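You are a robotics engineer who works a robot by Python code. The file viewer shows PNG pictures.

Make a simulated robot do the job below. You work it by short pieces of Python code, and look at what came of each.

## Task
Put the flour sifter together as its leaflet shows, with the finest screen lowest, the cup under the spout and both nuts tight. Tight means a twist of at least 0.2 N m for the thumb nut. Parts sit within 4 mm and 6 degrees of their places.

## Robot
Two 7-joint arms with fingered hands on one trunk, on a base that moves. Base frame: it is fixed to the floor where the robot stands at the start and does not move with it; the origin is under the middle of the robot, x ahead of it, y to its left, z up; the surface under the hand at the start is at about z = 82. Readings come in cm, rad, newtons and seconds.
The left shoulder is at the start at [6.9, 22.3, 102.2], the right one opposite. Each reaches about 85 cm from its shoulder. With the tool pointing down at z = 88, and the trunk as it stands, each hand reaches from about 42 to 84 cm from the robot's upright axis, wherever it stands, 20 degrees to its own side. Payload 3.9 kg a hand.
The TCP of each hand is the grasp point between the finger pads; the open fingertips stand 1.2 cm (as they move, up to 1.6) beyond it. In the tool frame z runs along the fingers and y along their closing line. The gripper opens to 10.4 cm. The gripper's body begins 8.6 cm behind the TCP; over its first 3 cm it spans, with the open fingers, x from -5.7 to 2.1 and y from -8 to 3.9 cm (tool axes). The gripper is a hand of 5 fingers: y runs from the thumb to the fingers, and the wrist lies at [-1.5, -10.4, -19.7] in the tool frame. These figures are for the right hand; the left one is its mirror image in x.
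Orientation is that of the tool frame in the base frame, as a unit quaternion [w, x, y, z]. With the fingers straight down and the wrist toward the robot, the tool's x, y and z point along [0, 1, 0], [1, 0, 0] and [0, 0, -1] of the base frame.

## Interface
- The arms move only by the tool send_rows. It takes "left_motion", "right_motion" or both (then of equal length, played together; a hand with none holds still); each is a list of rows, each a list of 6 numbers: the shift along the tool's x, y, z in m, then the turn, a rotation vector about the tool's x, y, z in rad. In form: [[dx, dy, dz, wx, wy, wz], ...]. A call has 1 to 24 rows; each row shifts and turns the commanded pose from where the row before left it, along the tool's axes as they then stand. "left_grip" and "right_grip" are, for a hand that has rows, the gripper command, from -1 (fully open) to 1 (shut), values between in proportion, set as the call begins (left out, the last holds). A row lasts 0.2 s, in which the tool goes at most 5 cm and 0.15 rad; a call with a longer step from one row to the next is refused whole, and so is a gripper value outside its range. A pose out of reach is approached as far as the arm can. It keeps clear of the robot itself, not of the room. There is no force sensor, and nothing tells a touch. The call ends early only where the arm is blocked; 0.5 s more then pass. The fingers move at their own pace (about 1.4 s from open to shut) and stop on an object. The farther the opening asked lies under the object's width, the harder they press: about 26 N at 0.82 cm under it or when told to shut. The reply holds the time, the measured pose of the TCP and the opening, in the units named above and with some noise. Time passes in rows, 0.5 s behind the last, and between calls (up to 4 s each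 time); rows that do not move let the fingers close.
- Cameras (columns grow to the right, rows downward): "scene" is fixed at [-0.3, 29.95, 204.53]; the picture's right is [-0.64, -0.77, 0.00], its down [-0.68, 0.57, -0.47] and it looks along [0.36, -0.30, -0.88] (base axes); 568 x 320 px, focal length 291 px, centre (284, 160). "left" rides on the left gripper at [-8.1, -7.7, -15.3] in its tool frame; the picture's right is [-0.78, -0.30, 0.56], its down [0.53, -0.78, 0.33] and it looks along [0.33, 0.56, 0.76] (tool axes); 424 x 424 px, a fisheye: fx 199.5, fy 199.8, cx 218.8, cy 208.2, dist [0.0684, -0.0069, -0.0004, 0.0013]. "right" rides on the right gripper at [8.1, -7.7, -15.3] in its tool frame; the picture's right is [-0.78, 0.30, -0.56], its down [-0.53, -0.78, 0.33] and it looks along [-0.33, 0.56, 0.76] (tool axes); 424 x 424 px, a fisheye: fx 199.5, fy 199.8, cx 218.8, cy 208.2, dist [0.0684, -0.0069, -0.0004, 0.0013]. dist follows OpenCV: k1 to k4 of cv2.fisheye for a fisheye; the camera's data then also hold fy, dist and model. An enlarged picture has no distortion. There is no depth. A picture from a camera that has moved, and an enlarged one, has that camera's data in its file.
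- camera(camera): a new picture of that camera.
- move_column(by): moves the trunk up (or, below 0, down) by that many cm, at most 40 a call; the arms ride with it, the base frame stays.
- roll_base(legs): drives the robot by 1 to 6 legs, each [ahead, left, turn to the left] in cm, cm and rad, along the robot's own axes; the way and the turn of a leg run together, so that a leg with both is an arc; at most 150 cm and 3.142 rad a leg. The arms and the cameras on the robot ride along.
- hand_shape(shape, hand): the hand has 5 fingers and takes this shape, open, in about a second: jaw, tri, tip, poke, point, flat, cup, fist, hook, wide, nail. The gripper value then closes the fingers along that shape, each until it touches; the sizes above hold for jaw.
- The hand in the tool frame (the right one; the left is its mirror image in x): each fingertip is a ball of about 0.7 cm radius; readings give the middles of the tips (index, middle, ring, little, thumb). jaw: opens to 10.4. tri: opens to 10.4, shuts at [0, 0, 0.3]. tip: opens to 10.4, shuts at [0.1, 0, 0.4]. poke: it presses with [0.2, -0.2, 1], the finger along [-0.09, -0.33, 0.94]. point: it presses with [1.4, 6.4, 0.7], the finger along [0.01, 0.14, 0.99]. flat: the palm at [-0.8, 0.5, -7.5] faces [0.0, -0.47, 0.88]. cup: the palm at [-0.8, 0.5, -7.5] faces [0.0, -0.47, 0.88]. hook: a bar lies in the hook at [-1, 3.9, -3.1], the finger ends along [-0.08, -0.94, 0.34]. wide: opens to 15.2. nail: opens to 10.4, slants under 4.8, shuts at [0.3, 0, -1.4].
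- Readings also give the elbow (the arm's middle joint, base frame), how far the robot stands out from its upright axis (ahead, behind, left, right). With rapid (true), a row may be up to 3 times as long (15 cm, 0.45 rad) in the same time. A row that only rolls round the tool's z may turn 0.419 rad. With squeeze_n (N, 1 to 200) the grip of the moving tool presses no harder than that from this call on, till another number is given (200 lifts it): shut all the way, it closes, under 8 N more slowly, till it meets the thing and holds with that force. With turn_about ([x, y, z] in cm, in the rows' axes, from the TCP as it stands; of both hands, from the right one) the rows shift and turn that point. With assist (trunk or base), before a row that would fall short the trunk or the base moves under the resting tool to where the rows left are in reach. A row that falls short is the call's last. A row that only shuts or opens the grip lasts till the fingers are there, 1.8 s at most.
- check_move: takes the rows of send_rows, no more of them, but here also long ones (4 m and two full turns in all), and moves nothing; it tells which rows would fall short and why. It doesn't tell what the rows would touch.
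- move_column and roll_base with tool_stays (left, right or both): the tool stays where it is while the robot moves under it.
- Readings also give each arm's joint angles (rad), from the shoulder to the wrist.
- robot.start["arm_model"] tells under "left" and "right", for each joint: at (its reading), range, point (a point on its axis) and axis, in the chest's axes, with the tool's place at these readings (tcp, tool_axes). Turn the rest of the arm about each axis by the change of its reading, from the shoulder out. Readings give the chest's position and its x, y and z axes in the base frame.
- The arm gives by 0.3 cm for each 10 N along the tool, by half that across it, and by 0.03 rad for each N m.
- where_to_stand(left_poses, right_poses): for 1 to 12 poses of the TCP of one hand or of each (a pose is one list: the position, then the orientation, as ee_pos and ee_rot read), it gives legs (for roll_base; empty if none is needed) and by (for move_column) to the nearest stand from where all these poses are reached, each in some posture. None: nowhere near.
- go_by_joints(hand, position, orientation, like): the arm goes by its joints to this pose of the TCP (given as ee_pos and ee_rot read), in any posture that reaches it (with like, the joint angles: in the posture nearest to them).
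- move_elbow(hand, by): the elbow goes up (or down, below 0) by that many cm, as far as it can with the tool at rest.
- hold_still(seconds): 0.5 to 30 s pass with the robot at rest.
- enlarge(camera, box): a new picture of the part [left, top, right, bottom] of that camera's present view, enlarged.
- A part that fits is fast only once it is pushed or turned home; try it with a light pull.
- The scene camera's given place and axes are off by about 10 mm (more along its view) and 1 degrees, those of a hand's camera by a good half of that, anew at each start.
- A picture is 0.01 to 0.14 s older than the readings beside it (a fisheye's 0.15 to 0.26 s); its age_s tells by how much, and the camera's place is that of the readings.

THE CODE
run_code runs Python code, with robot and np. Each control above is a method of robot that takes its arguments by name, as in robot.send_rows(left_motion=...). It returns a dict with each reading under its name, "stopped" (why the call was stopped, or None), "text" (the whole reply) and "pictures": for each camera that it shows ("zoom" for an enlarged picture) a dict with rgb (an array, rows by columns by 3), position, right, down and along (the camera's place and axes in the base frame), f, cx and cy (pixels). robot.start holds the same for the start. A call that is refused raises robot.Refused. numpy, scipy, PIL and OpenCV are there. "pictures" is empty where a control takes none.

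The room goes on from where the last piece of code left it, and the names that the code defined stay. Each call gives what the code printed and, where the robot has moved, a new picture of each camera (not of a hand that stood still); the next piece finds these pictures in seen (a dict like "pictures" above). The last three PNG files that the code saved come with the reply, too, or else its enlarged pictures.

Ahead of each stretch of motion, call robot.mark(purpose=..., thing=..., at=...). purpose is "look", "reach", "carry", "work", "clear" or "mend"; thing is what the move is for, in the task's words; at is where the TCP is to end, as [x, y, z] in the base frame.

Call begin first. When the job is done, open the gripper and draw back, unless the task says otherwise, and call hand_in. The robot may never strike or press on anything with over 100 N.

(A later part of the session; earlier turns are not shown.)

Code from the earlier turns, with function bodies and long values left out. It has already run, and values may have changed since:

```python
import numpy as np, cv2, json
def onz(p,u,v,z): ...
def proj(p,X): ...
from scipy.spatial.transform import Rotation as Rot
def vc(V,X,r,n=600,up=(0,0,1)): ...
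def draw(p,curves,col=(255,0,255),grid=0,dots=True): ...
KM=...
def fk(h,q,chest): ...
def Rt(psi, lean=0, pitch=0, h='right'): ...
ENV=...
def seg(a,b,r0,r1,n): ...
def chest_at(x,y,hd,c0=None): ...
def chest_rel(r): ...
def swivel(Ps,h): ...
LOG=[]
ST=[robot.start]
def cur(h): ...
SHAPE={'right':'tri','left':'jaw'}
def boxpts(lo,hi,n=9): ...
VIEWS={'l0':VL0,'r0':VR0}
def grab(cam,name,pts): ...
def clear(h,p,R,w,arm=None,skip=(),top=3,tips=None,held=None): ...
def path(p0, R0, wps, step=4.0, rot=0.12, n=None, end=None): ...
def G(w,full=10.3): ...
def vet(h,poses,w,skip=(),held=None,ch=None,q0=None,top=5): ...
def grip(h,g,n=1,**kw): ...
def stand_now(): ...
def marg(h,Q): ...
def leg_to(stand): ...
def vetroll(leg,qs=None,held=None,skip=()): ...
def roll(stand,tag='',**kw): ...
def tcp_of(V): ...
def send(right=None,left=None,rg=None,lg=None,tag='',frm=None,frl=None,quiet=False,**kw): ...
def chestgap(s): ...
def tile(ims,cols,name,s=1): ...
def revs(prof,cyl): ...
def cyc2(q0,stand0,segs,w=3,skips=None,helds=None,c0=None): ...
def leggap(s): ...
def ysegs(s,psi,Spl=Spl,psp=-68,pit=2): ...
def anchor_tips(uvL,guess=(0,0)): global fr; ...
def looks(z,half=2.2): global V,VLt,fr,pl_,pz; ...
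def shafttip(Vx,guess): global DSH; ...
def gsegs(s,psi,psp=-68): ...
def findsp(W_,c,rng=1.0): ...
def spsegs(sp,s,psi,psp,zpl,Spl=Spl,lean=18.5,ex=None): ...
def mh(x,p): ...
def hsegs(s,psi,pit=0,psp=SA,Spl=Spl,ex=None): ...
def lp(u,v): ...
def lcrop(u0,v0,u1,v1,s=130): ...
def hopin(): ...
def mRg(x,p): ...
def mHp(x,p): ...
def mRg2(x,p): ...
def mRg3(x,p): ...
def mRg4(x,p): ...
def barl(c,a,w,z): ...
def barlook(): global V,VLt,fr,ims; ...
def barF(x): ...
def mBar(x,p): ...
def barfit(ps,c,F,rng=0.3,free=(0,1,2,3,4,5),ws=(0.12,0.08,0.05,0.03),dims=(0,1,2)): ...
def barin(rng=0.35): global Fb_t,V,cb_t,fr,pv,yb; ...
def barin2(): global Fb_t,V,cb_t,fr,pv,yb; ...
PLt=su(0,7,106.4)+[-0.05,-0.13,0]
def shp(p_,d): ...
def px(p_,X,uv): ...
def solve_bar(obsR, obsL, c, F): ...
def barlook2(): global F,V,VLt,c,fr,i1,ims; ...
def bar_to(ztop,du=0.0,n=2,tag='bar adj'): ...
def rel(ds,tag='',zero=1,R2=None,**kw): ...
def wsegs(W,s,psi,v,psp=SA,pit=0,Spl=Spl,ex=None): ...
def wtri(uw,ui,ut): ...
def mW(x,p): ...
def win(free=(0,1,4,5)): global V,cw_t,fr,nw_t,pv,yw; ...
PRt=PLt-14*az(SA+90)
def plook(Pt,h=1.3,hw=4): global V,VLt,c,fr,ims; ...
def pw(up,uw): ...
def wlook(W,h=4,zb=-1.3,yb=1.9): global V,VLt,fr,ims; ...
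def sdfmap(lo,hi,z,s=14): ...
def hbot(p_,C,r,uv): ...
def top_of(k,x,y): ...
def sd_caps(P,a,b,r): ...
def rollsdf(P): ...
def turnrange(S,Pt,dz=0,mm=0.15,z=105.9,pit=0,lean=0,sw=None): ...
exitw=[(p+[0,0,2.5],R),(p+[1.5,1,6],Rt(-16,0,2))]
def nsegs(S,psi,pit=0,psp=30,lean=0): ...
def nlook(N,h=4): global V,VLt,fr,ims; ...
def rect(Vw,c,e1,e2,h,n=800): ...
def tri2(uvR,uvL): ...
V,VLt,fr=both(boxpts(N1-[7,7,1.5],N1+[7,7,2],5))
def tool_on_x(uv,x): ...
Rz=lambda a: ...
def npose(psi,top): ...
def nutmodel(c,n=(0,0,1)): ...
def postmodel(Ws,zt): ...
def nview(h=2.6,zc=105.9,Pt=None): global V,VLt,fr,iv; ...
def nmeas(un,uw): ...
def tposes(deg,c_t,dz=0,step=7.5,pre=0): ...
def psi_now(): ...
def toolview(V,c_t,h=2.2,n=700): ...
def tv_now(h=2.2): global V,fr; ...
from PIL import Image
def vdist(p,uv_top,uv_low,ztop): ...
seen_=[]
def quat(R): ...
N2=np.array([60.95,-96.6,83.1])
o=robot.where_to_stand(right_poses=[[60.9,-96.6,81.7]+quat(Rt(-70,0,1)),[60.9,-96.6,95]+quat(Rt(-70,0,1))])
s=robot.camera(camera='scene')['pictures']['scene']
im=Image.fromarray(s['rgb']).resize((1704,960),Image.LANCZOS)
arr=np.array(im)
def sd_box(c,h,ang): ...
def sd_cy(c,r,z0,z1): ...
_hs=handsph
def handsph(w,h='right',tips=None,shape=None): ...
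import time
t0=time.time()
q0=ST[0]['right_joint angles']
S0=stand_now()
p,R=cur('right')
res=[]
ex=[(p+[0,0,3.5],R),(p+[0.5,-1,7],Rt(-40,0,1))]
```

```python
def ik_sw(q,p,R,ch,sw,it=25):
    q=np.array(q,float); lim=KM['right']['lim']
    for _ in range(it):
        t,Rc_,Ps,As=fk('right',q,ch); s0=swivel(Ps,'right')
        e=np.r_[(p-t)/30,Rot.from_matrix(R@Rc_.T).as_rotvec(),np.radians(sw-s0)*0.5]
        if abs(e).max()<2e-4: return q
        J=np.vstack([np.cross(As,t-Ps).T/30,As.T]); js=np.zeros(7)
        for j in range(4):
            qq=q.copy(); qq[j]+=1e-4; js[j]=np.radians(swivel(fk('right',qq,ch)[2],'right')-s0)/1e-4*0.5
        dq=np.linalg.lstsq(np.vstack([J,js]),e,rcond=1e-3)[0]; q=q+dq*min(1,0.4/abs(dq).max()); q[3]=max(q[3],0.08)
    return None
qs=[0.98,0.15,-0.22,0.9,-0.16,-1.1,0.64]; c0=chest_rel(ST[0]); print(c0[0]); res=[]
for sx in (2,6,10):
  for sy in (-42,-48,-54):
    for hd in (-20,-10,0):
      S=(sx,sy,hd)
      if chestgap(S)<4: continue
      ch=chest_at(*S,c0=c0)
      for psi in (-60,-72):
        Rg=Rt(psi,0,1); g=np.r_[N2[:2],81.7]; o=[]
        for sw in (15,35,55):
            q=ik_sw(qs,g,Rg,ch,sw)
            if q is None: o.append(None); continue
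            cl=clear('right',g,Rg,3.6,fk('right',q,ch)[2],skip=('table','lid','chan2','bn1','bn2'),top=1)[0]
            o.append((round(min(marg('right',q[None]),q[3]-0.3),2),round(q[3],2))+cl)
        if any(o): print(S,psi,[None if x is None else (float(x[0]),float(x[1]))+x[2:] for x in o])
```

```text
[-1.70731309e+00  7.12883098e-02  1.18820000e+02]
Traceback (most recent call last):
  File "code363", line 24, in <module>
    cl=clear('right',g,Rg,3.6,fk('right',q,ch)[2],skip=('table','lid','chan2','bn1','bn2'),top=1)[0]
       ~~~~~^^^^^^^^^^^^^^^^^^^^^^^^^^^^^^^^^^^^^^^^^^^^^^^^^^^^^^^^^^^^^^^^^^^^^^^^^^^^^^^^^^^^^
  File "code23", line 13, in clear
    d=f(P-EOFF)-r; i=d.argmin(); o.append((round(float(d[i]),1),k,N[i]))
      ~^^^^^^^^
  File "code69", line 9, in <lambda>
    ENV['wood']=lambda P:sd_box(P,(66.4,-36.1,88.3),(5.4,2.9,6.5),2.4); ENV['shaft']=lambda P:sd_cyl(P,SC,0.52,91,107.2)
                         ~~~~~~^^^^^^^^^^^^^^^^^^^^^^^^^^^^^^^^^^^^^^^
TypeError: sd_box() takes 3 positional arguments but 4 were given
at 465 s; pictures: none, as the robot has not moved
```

```python
mk_box=sd_box
def sd_box(P,c,h,ang=0): return mk_box(c,h,ang)(P)
import linecache
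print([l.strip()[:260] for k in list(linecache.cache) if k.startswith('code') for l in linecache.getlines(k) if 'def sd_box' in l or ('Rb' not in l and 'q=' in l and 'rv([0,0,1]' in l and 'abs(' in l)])
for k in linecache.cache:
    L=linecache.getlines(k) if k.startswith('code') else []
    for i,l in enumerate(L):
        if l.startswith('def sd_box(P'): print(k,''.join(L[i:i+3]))
for sx in (2,6,10):
  for sy in (-42,-48,-54):
    for hd in (-20,-10,0):
      S=(sx,sy,hd)
      if chestgap(S)<4: continue
      ch=chest_at(*S,c0=c0)
      for psi in (-60,-72):
        Rg=Rt(psi,0,1); g=np.r_[N2[:2],81.7]; o=[]
        for sw in (15,35,55):
            q=ik_sw(qs,g,Rg,ch,sw)
            if q is None: o.append(None); continue
            cl=clear('right',g,Rg,3.6,fk('right',q,ch)[2],skip=('table','lid','chan2','bn1','bn2'),top=1)[0]
            o.append((round(min(marg('right',q[None]),q[3]-0.3),2),round(q[3],2))+cl)
        if any(o): print(S,psi,[None if x is None else (float(x[0]),float(x[1]))+x[2:] for x in o])
```

```text
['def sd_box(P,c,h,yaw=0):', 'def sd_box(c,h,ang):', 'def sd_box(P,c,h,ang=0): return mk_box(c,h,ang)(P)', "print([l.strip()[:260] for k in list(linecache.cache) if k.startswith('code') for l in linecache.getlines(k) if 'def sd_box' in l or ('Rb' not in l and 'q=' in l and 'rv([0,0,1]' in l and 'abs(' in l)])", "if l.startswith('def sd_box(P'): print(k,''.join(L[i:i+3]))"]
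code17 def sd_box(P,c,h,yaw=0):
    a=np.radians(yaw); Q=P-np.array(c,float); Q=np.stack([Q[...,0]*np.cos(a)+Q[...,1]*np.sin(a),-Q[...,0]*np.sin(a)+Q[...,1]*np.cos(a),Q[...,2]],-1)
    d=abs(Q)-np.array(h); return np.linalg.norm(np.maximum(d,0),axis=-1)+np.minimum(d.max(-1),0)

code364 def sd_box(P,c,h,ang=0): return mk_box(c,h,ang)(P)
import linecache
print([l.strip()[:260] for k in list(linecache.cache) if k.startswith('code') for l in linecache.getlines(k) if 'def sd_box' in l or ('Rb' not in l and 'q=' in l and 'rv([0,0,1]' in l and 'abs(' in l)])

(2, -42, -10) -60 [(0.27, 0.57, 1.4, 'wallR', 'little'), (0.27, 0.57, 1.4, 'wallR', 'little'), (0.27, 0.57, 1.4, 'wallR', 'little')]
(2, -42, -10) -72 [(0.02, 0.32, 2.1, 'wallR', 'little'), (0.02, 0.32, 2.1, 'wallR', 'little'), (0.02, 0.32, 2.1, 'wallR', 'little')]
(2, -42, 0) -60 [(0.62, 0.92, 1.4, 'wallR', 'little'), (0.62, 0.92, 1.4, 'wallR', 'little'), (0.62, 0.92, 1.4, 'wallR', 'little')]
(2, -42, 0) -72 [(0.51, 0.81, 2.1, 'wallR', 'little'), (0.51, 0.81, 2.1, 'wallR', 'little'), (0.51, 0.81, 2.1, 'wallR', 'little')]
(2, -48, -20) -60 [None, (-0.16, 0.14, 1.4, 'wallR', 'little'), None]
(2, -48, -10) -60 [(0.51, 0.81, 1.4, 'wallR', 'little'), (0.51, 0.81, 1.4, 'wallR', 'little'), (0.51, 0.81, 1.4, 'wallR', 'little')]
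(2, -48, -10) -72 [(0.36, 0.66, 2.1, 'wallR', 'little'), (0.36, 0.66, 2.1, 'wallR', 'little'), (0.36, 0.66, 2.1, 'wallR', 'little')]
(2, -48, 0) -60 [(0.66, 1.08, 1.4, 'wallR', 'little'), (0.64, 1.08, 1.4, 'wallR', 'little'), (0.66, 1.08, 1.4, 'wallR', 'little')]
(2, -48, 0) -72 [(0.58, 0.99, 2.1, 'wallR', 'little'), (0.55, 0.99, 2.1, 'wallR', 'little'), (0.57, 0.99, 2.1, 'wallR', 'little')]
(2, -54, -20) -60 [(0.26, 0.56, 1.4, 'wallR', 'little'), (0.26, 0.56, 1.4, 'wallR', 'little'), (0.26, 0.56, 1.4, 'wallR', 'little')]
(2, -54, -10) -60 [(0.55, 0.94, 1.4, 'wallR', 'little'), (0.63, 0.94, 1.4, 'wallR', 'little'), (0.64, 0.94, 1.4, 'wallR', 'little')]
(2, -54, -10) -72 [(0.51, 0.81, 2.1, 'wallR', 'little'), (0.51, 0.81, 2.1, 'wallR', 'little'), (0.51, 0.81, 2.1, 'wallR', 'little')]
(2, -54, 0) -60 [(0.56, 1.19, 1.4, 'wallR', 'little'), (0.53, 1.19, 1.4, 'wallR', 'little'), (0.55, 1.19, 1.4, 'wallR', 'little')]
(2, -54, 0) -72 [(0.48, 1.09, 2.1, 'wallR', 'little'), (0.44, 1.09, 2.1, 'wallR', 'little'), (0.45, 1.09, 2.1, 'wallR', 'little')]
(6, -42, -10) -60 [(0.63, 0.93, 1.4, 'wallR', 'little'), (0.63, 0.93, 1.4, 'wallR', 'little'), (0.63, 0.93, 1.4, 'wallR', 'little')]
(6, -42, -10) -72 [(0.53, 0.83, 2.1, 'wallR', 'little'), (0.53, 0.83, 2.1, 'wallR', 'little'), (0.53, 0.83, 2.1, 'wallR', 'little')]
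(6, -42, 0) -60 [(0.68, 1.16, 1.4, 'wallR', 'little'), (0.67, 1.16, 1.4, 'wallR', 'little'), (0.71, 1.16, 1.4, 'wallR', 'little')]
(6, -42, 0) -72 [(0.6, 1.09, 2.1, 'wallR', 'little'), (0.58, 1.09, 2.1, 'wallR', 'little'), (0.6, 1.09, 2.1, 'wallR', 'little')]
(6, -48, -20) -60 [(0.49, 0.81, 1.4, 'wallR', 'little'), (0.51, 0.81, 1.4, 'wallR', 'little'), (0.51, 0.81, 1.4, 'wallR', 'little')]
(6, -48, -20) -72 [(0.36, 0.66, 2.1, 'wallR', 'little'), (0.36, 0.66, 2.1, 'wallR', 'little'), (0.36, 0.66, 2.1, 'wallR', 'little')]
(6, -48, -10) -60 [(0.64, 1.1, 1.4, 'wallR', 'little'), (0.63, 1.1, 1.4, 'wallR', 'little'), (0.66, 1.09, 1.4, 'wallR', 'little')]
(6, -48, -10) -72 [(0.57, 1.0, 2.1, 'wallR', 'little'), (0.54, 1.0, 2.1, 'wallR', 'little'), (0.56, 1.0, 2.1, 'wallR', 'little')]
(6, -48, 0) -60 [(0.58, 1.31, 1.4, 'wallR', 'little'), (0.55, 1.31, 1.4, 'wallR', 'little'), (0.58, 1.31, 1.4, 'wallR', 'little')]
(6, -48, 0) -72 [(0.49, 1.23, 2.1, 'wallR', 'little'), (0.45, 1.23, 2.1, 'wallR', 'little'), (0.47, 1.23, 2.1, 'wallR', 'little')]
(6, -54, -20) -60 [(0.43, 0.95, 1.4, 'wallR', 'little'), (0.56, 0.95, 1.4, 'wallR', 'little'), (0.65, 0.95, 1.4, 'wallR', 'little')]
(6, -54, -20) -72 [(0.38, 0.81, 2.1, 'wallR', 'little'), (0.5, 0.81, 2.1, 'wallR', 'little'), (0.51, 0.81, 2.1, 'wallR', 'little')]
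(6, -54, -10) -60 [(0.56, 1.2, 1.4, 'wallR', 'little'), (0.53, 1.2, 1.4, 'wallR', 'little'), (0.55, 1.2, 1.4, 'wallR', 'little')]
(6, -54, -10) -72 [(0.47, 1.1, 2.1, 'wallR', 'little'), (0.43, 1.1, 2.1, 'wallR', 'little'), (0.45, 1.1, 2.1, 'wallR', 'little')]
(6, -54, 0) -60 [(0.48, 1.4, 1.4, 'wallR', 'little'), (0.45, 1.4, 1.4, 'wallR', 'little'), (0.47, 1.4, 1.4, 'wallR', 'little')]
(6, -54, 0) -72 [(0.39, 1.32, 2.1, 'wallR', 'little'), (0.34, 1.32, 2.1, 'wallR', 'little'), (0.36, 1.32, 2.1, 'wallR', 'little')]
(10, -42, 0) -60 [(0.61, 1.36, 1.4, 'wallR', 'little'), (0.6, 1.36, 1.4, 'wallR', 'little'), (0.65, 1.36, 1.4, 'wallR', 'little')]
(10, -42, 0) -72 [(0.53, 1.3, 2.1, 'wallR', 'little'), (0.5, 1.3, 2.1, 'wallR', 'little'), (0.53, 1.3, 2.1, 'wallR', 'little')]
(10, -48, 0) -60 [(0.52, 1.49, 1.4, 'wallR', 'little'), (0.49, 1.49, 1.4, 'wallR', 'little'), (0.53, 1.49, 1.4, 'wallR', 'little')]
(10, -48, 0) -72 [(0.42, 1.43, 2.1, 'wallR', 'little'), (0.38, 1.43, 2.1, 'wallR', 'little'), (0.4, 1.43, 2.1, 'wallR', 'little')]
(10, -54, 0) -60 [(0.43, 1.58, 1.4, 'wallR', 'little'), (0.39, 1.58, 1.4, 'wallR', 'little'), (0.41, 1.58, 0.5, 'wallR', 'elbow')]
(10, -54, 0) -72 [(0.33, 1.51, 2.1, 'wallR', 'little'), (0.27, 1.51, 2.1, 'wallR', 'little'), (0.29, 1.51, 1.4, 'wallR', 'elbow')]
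at 465 s; pictures: none, as the robot has not moved
```

```python
def range_at(S,Pt,dz=0,z=104.5,mm=0.09,sws=(20,35,50)):
    ch=chest_at(*S,c0=(c0[0]+[0,0,dz],c0[1])); P=np.r_[Pt[:2],z]; best=(0,0,0,0)
    for sw in sws:
        ok=[]; q=np.array([1.0,0.54,-0.09,1.45,0.7,-1.7,-0.25])
        for sg in (1,-1):
            qq=q.copy()
            for k in range(0,16):
                a=S[2]+sg*8*k; qn=ik_sw(qq,P,Rt(a),ch,sw)
                if qn is None: break
                qq=qn
                if marg('right',qn[None])>mm and qn[3]>0.35: ok.append(a)
                elif ok and k>0 and (a-sg*8) in ok: break
        if ok and max(ok)-min(ok)>best[0]: best=(max(ok)-min(ok),max(ok),min(ok),sw)
    return best
t0=time.time()
for S in ((-3,-8,-14),(2,-48,0),(0,-50,0),(-8,-44,0),(-12,-40,0),(-12,-34,0),(-8,-30,0),(-8,-24,-5)):
    print(S,[(dz,range_at(S,PLt,dz),range_at(S,PRt,dz)) for dz in (0,8)])
print(time.time()-t0)
```

```text
(-3, -8, -14) [(0, (136, 74, -62, 50), (128, 34, -94, 20)), (8, (144, 74, -70, 20), (160, 34, -126, 20))]
(2, -48, 0) [(0, (104, 120, 16, 50), (96, 104, 8, 50)), (8, (112, 120, 8, 50), (120, 112, -8, 50))]
(0, -50, 0) [(0, (104, 120, 16, 50), (104, 112, 8, 50)), (8, (120, 120, 0, 50), (128, 120, -8, 50))]
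(-8, -44, 0) [(0, (120, 112, -8, 50), (112, 96, -16, 50)), (8, (144, 120, -24, 50), (144, 112, -32, 50))]
(-12, -40, 0) [(0, (128, 112, -16, 50), (120, 96, -24, 50)), (8, (152, 120, -32, 50), (144, 104, -40, 50))]
(-12, -34, 0) [(0, (128, 104, -24, 50), (128, 88, -40, 50)), (8, (152, 112, -40, 50), (144, 96, -48, 50))]
(-8, -30, 0) [(0, (112, 96, -16, 50), (112, 80, -32, 50)), (8, (136, 104, -32, 50), (144, 96, -48, 50))]
(-8, -24, -5) [(0, (120, 91, -29, 50), (128, 75, -53, 50)), (8, (144, 99, -45, 50), (160, 91, -69, 50))]
11.327705383300781
at 465 s; pictures: none, as the robot has not moved
```

```python
S2=(1,-50,0); p,R=cur('right')
ex=[(p+[0,0,3.0],R),(p+[1.5,-0.5,6.5],Rt(-50,0,3))]
ps=path(p,R,ex,step=1.5); q=vet('right',ps,3.6,top=4,skip=('nutL','postL','bar'))
vetroll(leg_to(S2),{'right':q})
ch=chest_at(*S2,c0=c0); p1,R1=fk('right',q,ch)[:2]; print(p1)
Rg=Rt(-70,0,1); g=np.r_[N2[:2],81.7]-Rg@np.array([0.25,-0.1,0])
ps2=path(p1,R1,[(g+[0,1.5,18],Rt(-65,0,2)),(g+[0,0,8],Rg),(g+[0,0,2.4],Rg),(g,Rg)]); q2=vet('right',ps2,3.6,ch=ch,q0=q,top=8,skip=('table',))
for pe in (100,110):
    ps3=path(g,Rg,[(g+[0,0,5],Rg),(g+[-1,3,16],Rt(-55,0,1)),(np.array([54,-82,109.]),Rt(10,0,1)),(np.r_[PRt[:2]+[2,-2],109.5],Rt(pe-25,0,1)),(np.r_[PRt[:2],107.3],Rt(pe,0,1))]); q3=vet('right',ps3,2.1,ch=ch,q0=q2,top=8,skip=('table',))
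```

```text
rows 7 margin 0.06 (row 3 j6) dq 0.03 q [1.16, 0.42, -0.25, 1.45, 0.1, -1.93, 0.57] sw 24 elb [18.0, -49.0, 108.0] [(1.9, 'hopper', 'thumb', 0), (1.9, 'shaft', 'little', 0), (6.2, 'sp1', 'index', 0), (6.4, 'ring1', 'index', 0)]
  roll [8.98, -41.77, 0.24] chest gap 12.4 [(5.1, 'postL', 'right', 'thumb', 0), (5.2, 'hopper', 'right', 'fore', 6), (5.3, 'shaft', 'right', 'thumb', 3), (5.4, 'nutL', 'right', 'thumb', 0)]
[ 61.12457576 -85.60927392 111.1       ]
  rows 11 margin 0.08 (row 0 j6) dq 0.10 q [0.79, 0.4, -0.2, 0.99, -0.17, -1.45, 1.15] sw 26 elb [26.0, -85.0, 98.0] [(-0.1, 'chan2', 'thumb', 10), (1.1, 'bn1', 'little', 10), (1.7, 'lid', 'index', 10), (1.8, 'wallR', 'little', 7), (5.7, 'bn2', 'little', 10), (7.6, 'drawer', 'thumb', 10), (10.2, 'bar', 'fore', 8), (10.2, 'hopper', 'fore', 0)]
  rows 29 margin -0.24 (row 28 j6) dq 0.11 q [0.97, 0.38, -0.11, 1.7, 1.51, -2.24, -0.76] sw 19 elb [29.0, -84.0, 102.0] [(1.5, 'chan2', 'thumb', 0), (1.6, 'postR', 'index', 28), (1.8, 'wallR', 'little', 0), (2.4, 'bn1', 'ring', 0), (2.4, 'lid', 'index', 0), (3.3, 'bar', 'thumb', 28), (4.2, 'hopper', 'thumb', 28), (4.3, 'shaft', 'ring', 28)]
  rows 31 margin -0.29 (row 30 j6) dq 0.11 q [1.0, 0.36, -0.15, 1.63, 1.56, -2.3, -0.89] sw 19 elb [30.0, -83.0, 103.0] [(1.4, 'chan2', 'thumb', 0), (1.6, 'postR', 'index', 30), (1.8, 'wallR', 'little', 0), (2.4, 'bn1', 'ring', 0), (2.4, 'lid', 'index', 0), (3.3, 'bar', 'thumb', 30), (4.0, 'shaft', 'ring', 30), (4.2, 'hopper', 'thumb', 30)]
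at 465 s; pictures: none, as the robot has not moved
```

```python
r=rel([[0,0,-0.12],[0,0,-0.25]],'nut1 down',zero=0)
p,R=cur('right'); robot.mark(purpose='clear',thing='thumb nut',at=[float(x) for x in p+[1.5,-0.5,6.5]])
r=grip('right',G(3.5),squeeze_n=7)
tvA=tv_now()
p,R=cur('right'); ps=path(p,R,[(p+[0,0,3.0],R),(p+[1.5,-0.5,6.5],Rt(-50,0,3))],step=1.8)
r=send(right=ps,tag='exit nut1')
robot.mark(purpose='reach',thing='thumb nut',at=[float(x) for x in g])
if not r['stopped']: r=roll(S2,'to nut2')
V=grab('right','r48',boxpts(N2-[9,7,1.3],N2+[7,9,1],5))
ims=[vc(V,N2,9,800),tvA]; tile([draw(ims[0],[N2[None]],grid=50),cv2.resize(draw(tvA,[]),(800,800))],2,'a.png')
```

```text
t 465.1 stopped None base [-2.84, -7.54, -0.243] chest [-4.51, -7.04, 118.83]
  right [45.45, -56.07, 104.56] [0.021, 0.931, 0.365, -0.018] w 1.9 q [0.99, 0.44, -0.25, 1.56, 0.12, -1.9, 0.56] elb [15.61, -48.94, 103.28] sw 26
  err right [0.   0.01 0.21] [ 0.11  0.04 -0.  ]
[[0.27, 1.54, -1.28], [-0.79, -0.23, -5.89], [-2.48, -0.43, -6.42], [-3.73, -0.61, -7.02], [0.04, -1.99, -1.41]]
grip t 466.6 None w 3.59 [[0.09, 2.5, -1.39], [-0.75, -0.29, -4.75], [-2.51, -0.69, -5.57], [-3.68, -0.77, -6.13], [0.2, -2.6, -1.57]]
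t 468.2 stopped None base [-2.84, -7.54, -0.243] chest [-4.27, -7.05, 118.75]
  right [47.11, -56.65, 111.07] [0.024, 0.94, 0.341, 0.007] w 3.59 q [1.16, 0.41, -0.25, 1.46, 0.1, -1.94, 0.56] elb [18.15, -48.82, 107.51] sw 24
  err right [0.02 0.1  0.01] [-0.01  0.23 -0.13]
t 471.5 stopped None base [1.54, -49.07, 0.003] chest [-0.2, -48.95, 118.75]
  stand [  1.54 -49.07   0.17] right [61.49, -85.29, 110.98] w 3.59
at 471 s; pictures: scene, right, left, a.png
```

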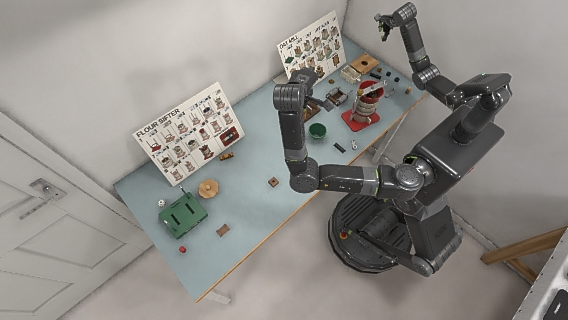

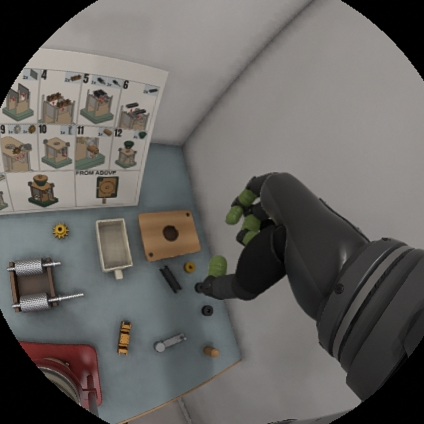

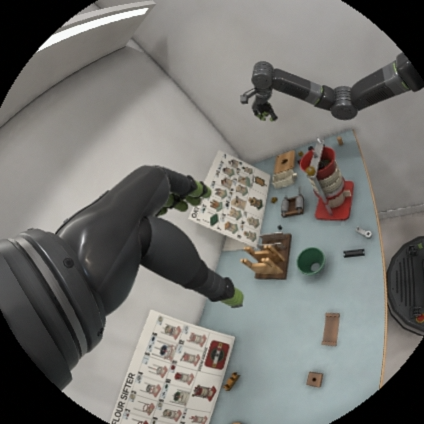

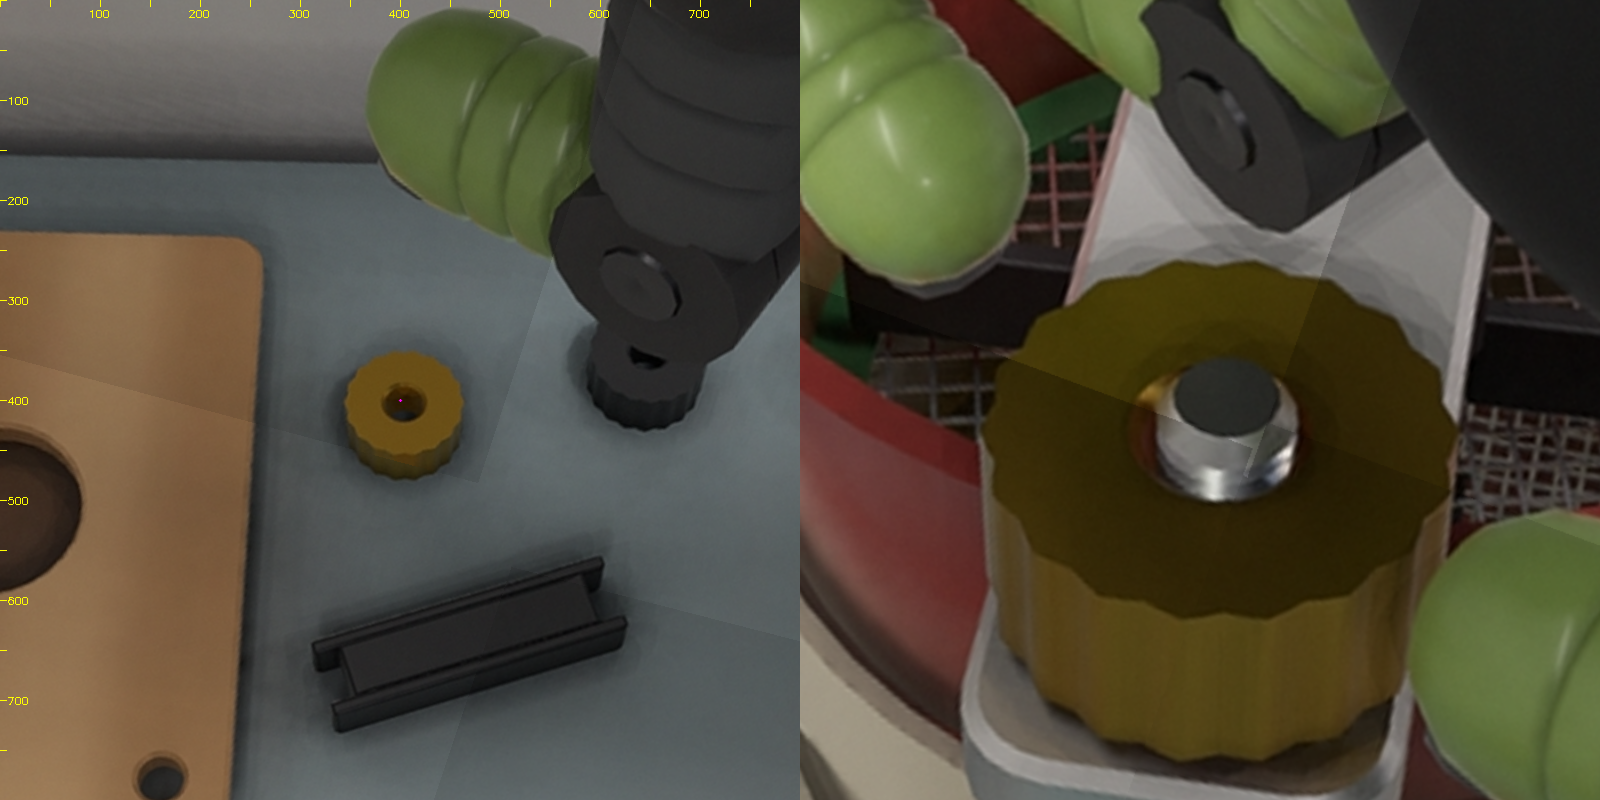

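```python
a=ims[0]; N2=onz(a,404,402,83.15); print(N2,'chan near',onz(a,313,641,83.2),onz(a,601,557,83.2),'lid',onz(a,258,400,83.2),onz(a,262,260,83.2),'wall',onz(a,200,159,81.9),'bn',onz(a,647,356,83.15))
Rg=Rt(-72,0,1); g=np.r_[N2[:2],81.7]-Rg@np.array([0.25,-0.1,0])
p,R=cur('right'); ps=path(p,R,[(g+[0,1.8,18],Rt(-62,0,2)),(g+[0,0.2,8],Rg),(g+[0,0,2.5],Rg)],step=3.2); ps+=ps[-1:]*2
q=vet('right',ps,3.6,top=6,skip=('table',))
r=send(right=ps,tag='nut2 hover',rg=G(3.5)); print(r['right_fingertips'])
nlook(N2)
```

```text
[ 60.85456628 -96.52885779  83.15      ] chan near [ 62.35078514 -90.62003056  83.2       ] [ 56.3257869 -93.0247555  83.2      ] lid [ 64.12470175 -96.30798907  83.2       ] [ 64.42180489 -99.99560288  83.2       ] wall [  66.40363215 -103.59318991   81.9       ] bn [ 55.43666135 -98.12537189  83.15      ]
  rows 14 margin 0.09 (row 0 j6) dq 0.08 q [0.81, 0.41, -0.18, 1.04, -0.17, -1.52, 1.13] sw 25 elb [26.0, -84.0, 99.0] [(2.0, 'wallR', 'little', 10), (2.1, 'chan2', 'thumb', 11), (2.9, 'lid', 'index', 11), (3.3, 'bn1', 'ring', 11), (6.7, 'bn2', 'little', 11), (8.0, 'drawer', 'thumb', 11)]
t 474.3 stopped None base [1.54, -49.07, 0.003] chest [-0.2, -48.97, 118.76]
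  right [60.36, -96.77, 84.16] [0.009, 0.988, 0.156, 0.001] w 3.59 q [0.8, 0.41, -0.18, 1.06, -0.18, -1.54, 1.13] elb [26.11, -84.15, 98.62] sw 25
  err right [-0.29 -0.07 -0.04] [-0.05  0.03 -0.06]
[[0.09, 2.5, -1.39], [-0.75, -0.29, -4.75], [-2.51, -0.69, -5.57], [-3.68, -0.77, -6.13], [0.2, -2.6, -1.57]]
at 474 s; pictures: scene, right, a.png
```

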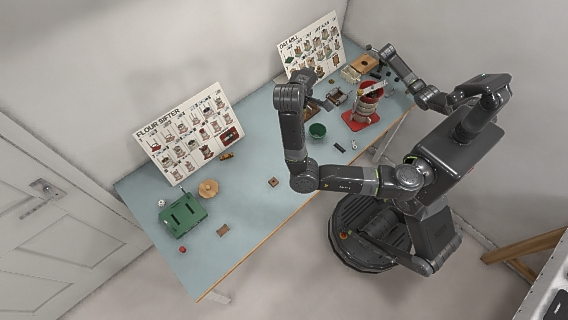

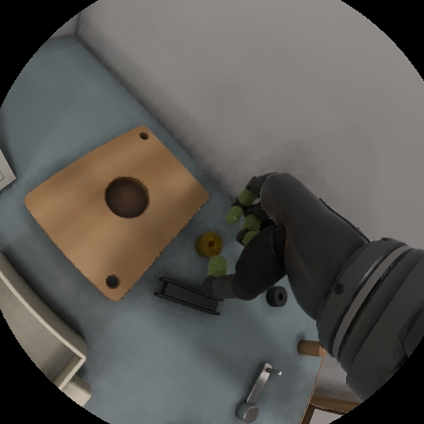

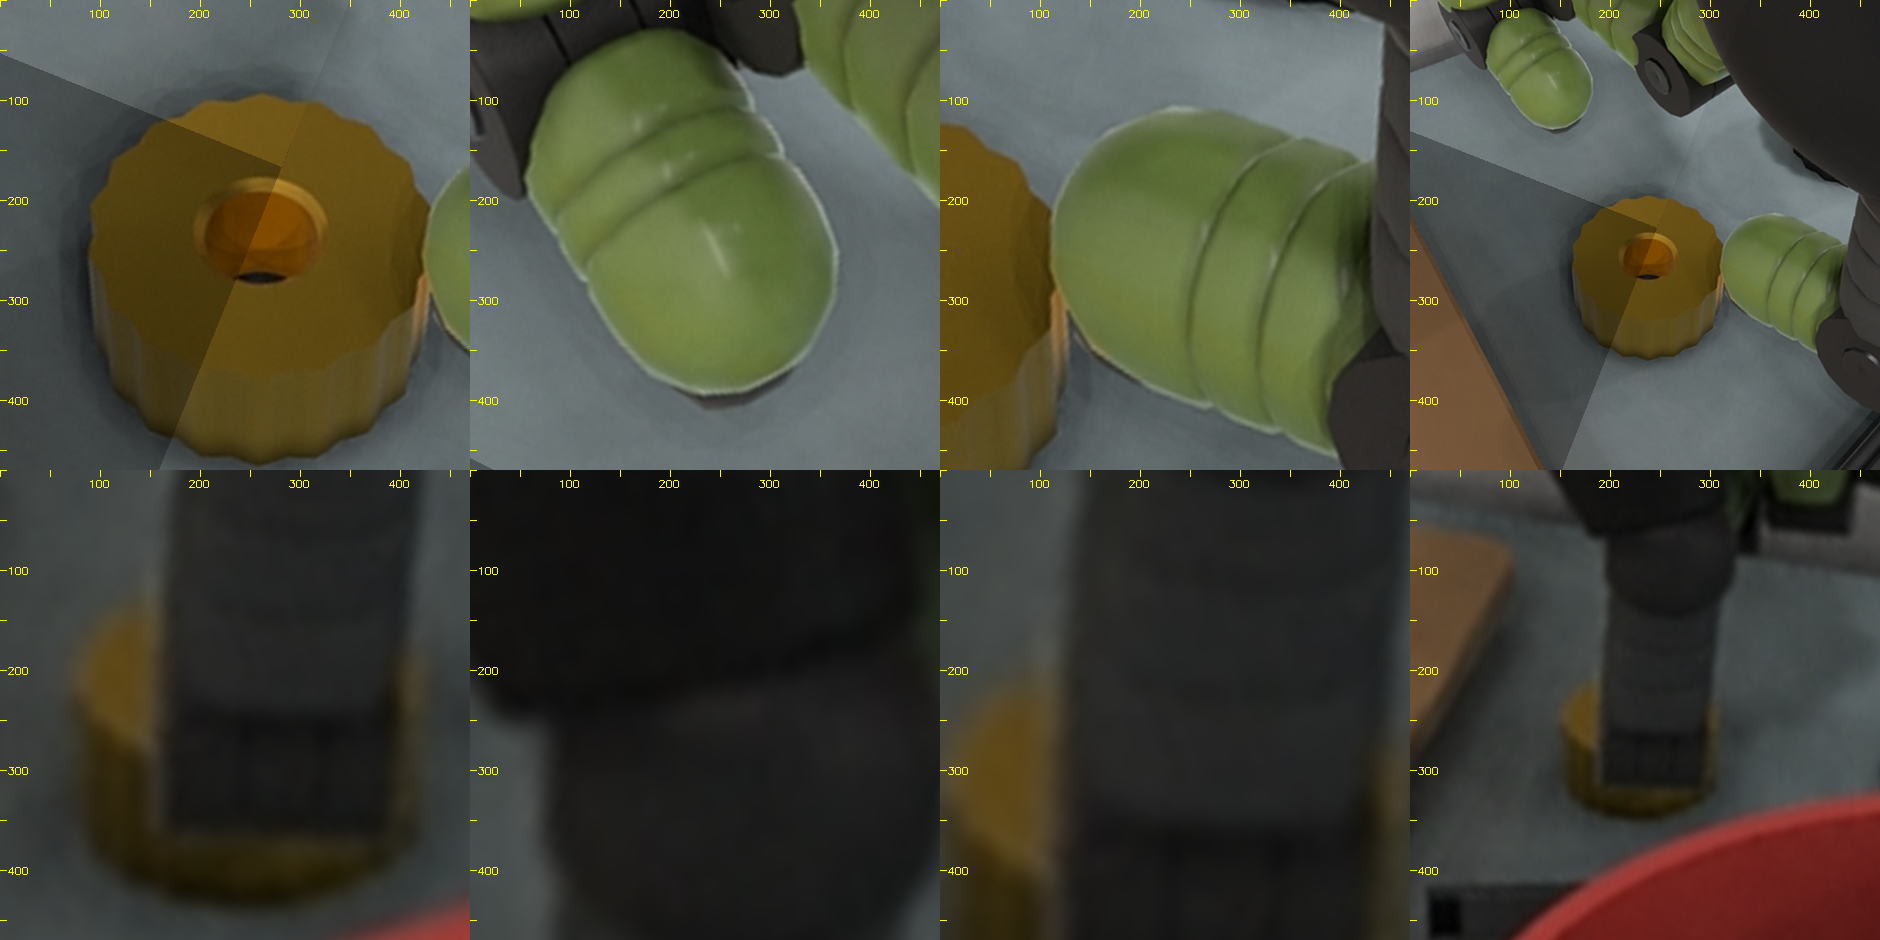

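```python
a=ims[0]
for z in (83.0,83.15):
    A=onz(a,261,231,z); e1=onz(a,88,238,z); e2=onz(a,432,228,z); print(z,np.round(A,2),np.round((A-fr[0])@fr[1],2),'dia',np.linalg.norm(e1-e2))
print(fr[0],cur('right')[0])
tipsw=[fr[0]+fr[1]@np.array(t) for t in ([0.16,2.39,-1.36],[0.06,-2.63,-1.4])]
print(proj(ims[1],tipsw[0][None]),proj(ims[2],tipsw[1][None]))
# left camera: sideways offset of the thumb knuckle from the nut
kn=fr[0]+fr[1]@np.array([0.1,-4.8,-2.5]); print(proj(ims[4],kn[None]),proj(ims[4],A[None]))
im=vc(V,fr[0]+fr[1]@np.array([0,-4.5,-1.5]),3,800); imN=vc(VLt,np.r_[PLt[:2],105.5],2.5,800)
VL2=grab('left','l48',boxpts(PRt-[3,3,4],PLt+[3,3,1],4)); imN=vc(VL2,np.r_[PLt[:2],105.5],2.5,800)
tile([draw(im,[],grid=50),draw(imN,[],grid=50)],2,'a.png')
```

```text
83.0 [ 60.61 -96.57  83.  ] [ 0.15 -0.05  1.13] dia 2.661995284870843
83.15 [ 60.66 -96.48  83.15] [ 0.23 -0.12  0.98] dia 2.638414997562499
[ 60.47540843 -96.64778315  84.12823502] [ 60.36 -96.77  84.16]
[[236.6369779 256.010373 ]] [[253.70589396 238.26473969]]
[[249.00842743 220.19875193]] [[256.88775251 243.33390267]]
at 474 s; pictures: a.png
```

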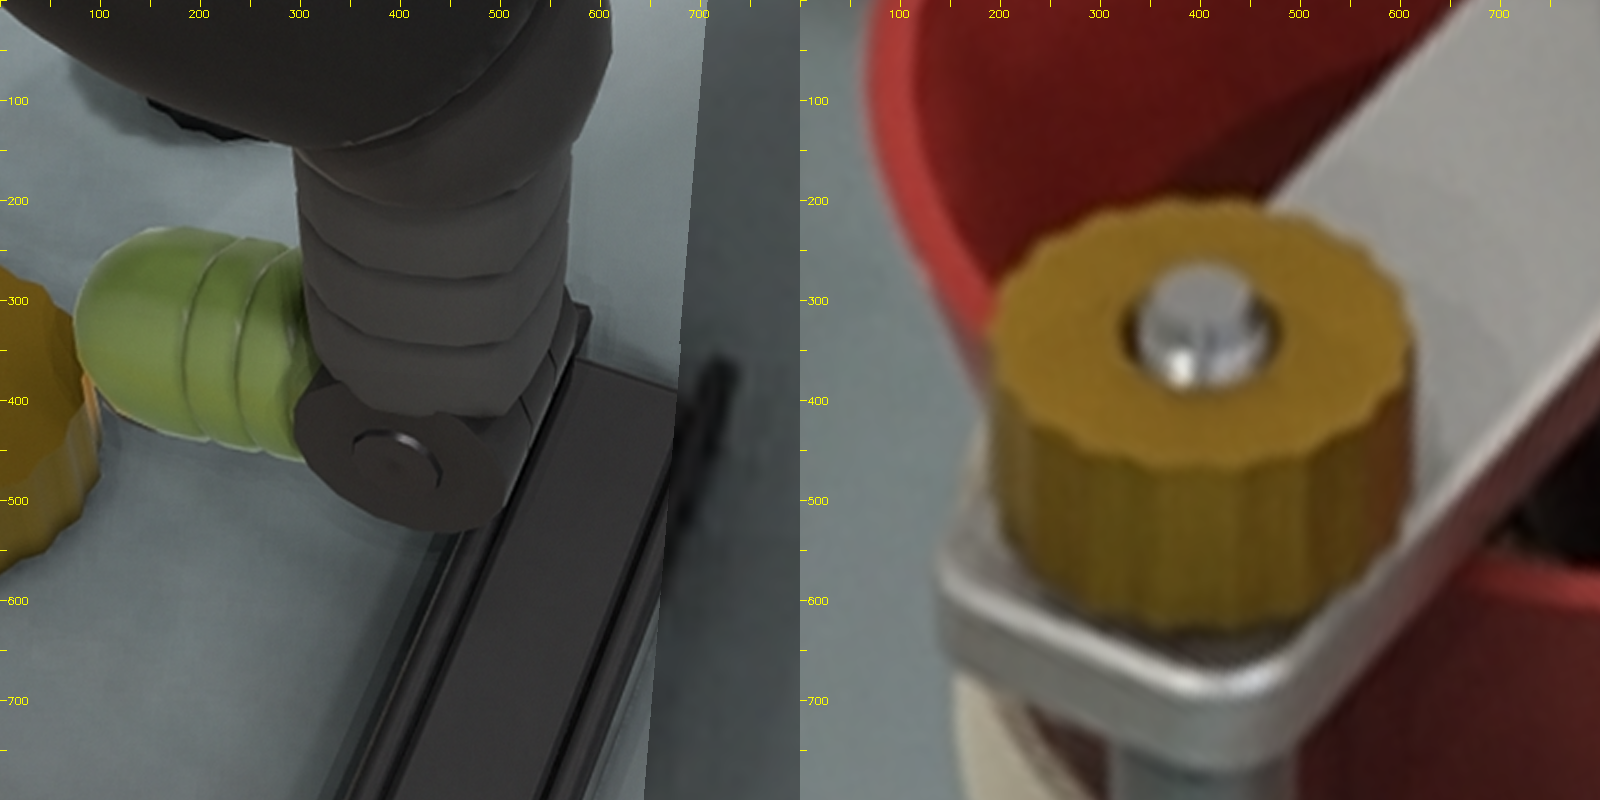

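```python
t=tool_on_x((398,460),1.05); print('thumb knuckle',t)
e0=onz(im,568,287,83.15); e1=onz(im,340,797,83.15); print([(np.round((e-fr[0])@fr[1],2)) for e in (e0,e1)])
```

```text
thumb knuckle [ 1.05       -4.97686893 -2.56664828]
[array([-3.13, -4.71,  0.9 ]), array([ 2.17, -5.07,  0.89])]
at 474 s; pictures: none, as the robot has not moved
```

```python
cc=np.array([59.1,-91.1,82.6]); ii=[vc(VIEWS[k],cc,4.2,800) for k in ('r30','r_top')]
tile([draw(i,[],grid=50) for i in ii],2,'a.png')
```

```text
at 474 s; pictures: a.png
```

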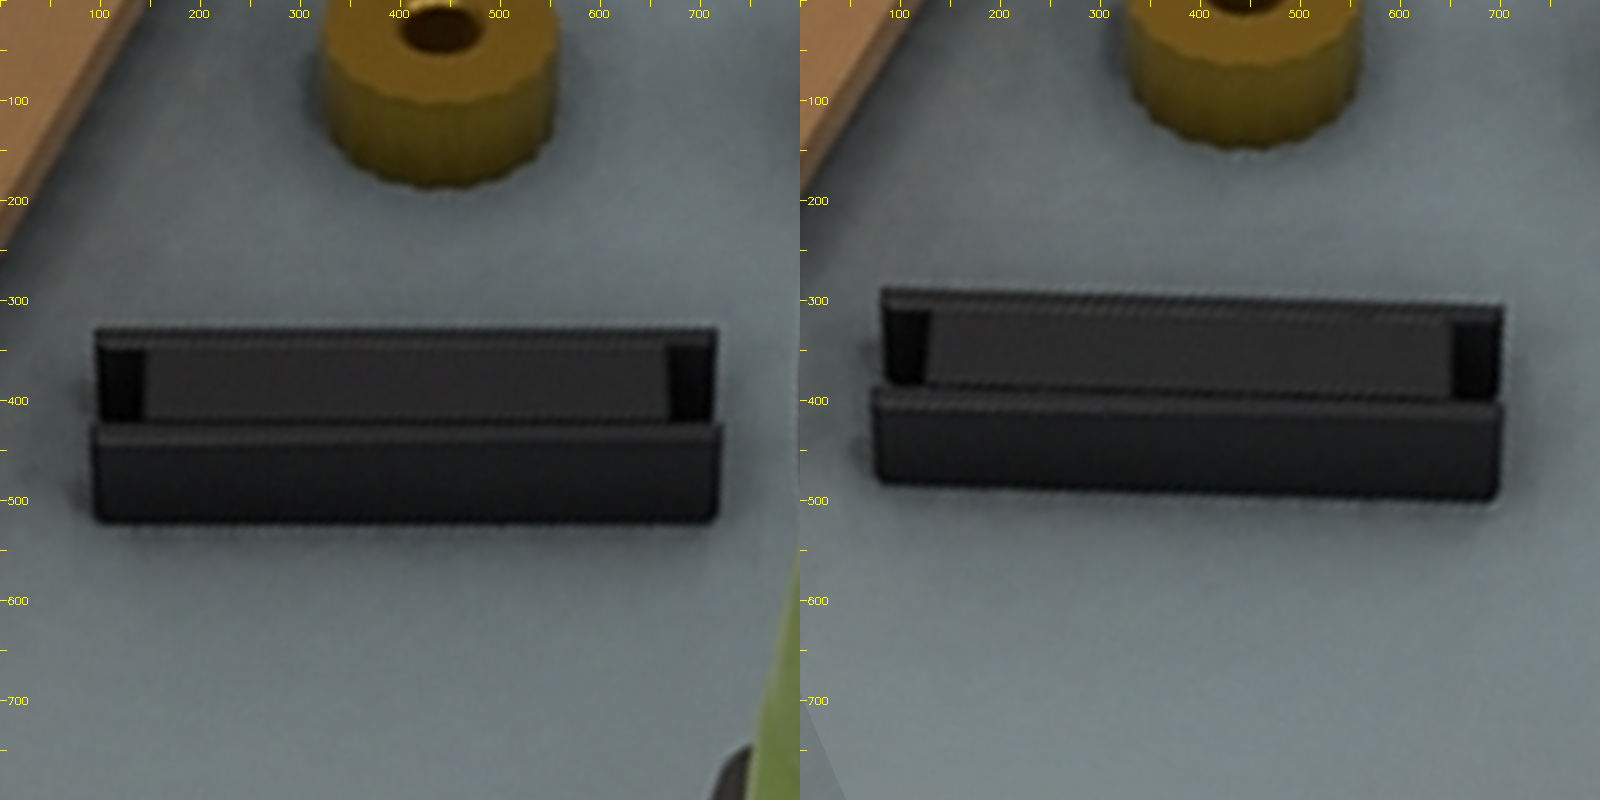

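```python
A=np.array([60.635,-96.525,83.08]); Rn2=Rt(-72,0,-2.5); p,R=cur('right')
tgt=A-Rn2@np.array([0.27,-0.1,-1.52])+(p-fr[0]); print(tgt-p)
ps=path(p,R,[(tgt+[0,0,1.0],Rn2),(tgt,Rn2)],step=0.7,rot=0.03); ps+=ps[-1:]*2
r=send(right=ps,tag='nut2 down'); print(r['right_fingertips'])
cn=np.array([0.3,-0.25,-1.6]); tv0=tv_now(3.0)
V=grab('right','tmp',boxpts(A-[5,5,1.3],A+[5,7,1],4)); fr=tcp_of(V); im=vc(V,fr[0]+fr[1]@np.array([0,-4.5,-1.5]),3,700)
tile([draw(tv0,[],grid=50),draw(im,[],grid=50)],2,'a.png')
```

```text
[-0.08680968  0.00738987 -2.57115025]
t 476.2 stopped None base [1.55, -49.07, 0.003] chest [-0.19, -48.99, 118.76]
  right [60.58, -96.73, 81.5] [-0.021, 0.988, 0.156, -0.004] w 3.58 q [0.81, 0.4, -0.16, 0.97, -0.14, -1.48, 1.13] elb [25.82, -84.01, 98.66] sw 24
  err right [ 0.31  0.03 -0.09] [-0.07  0.06 -0.05]
[[0.09, 2.5, -1.39], [-0.75, -0.29, -4.75], [-2.51, -0.69, -5.57], [-3.68, -0.77, -6.13], [0.2, -2.6, -1.57]]
at 476 s; pictures: scene, right, a.png
```

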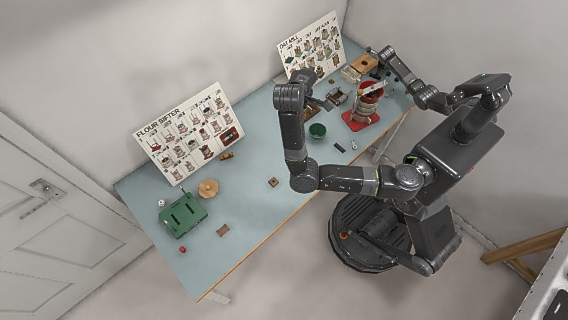

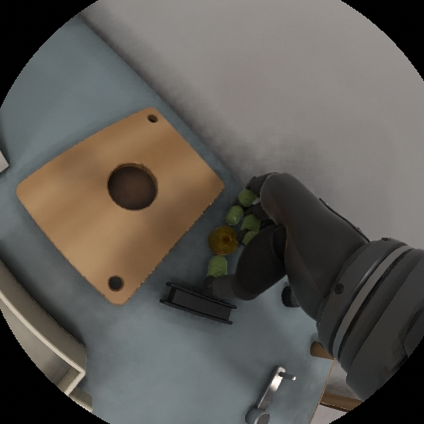

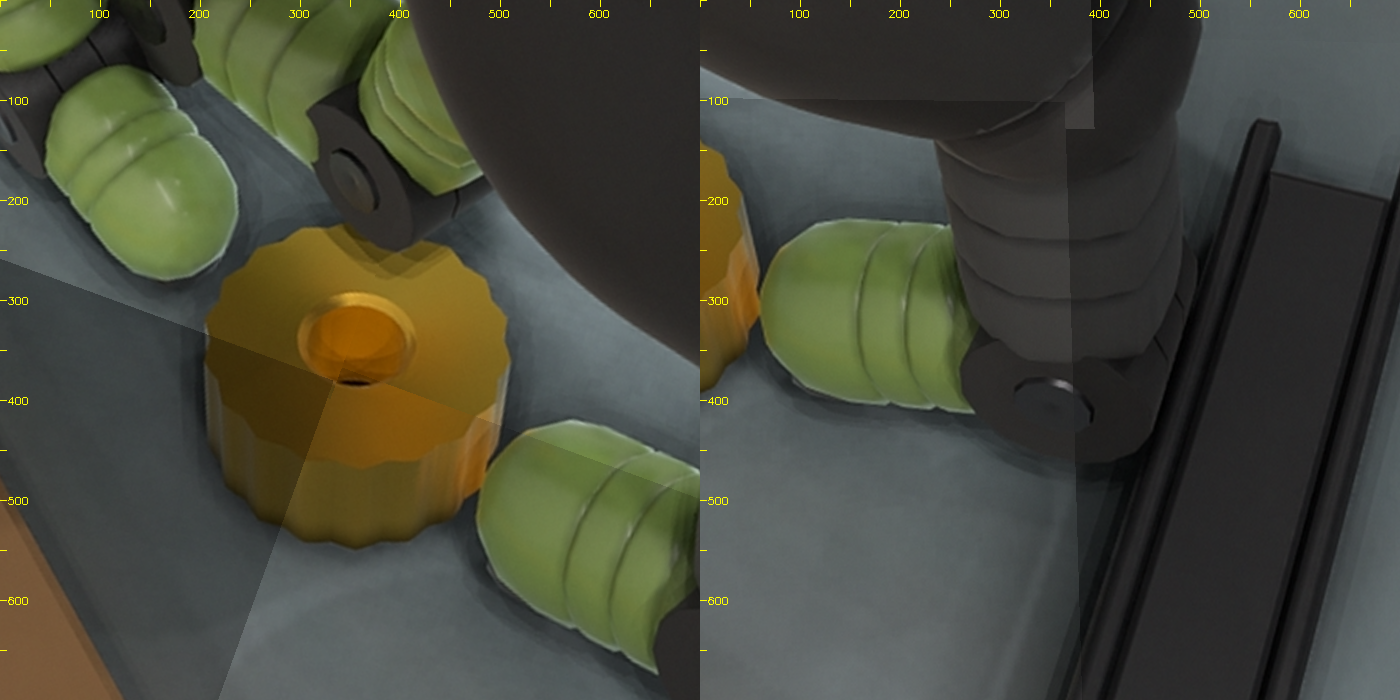

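```python
print('chan end now',onz(im,556,120,83.12),'before',e0, 'edge',onz(im,385,697,83.12),e1)
r=grip('right',1,squeeze_n=7)
tv1=tv_now(2.2); V=grab('right','tmp',boxpts(A-[5,5,1.3],A+[5,7,1],4)); fr=tcp_of(V); im2=vc(V,fr[0]+fr[1]@np.array([0,-4.5,-1.5]),3,700)
tile([draw(tv1,[],grid=50),draw(im2,[],grid=50)],2,'a.png')
```

```text
chan end now [ 55.80312719 -92.56345471  83.12      ] before [ 56.05472622 -93.14571874  83.15      ] edge [ 61.32191159 -90.289593    83.12      ] [ 60.98282469 -91.17319055  83.15      ]
grip t 477.4 None w 2.31 [[0.34, 1.74, -1.33], [-0.81, -0.44, -4.99], [-2.48, -0.74, -5.79], [-3.55, -0.75, -6.31], [0.18, -2.04, -1.51]]
at 477 s; pictures: scene, right, a.png
```

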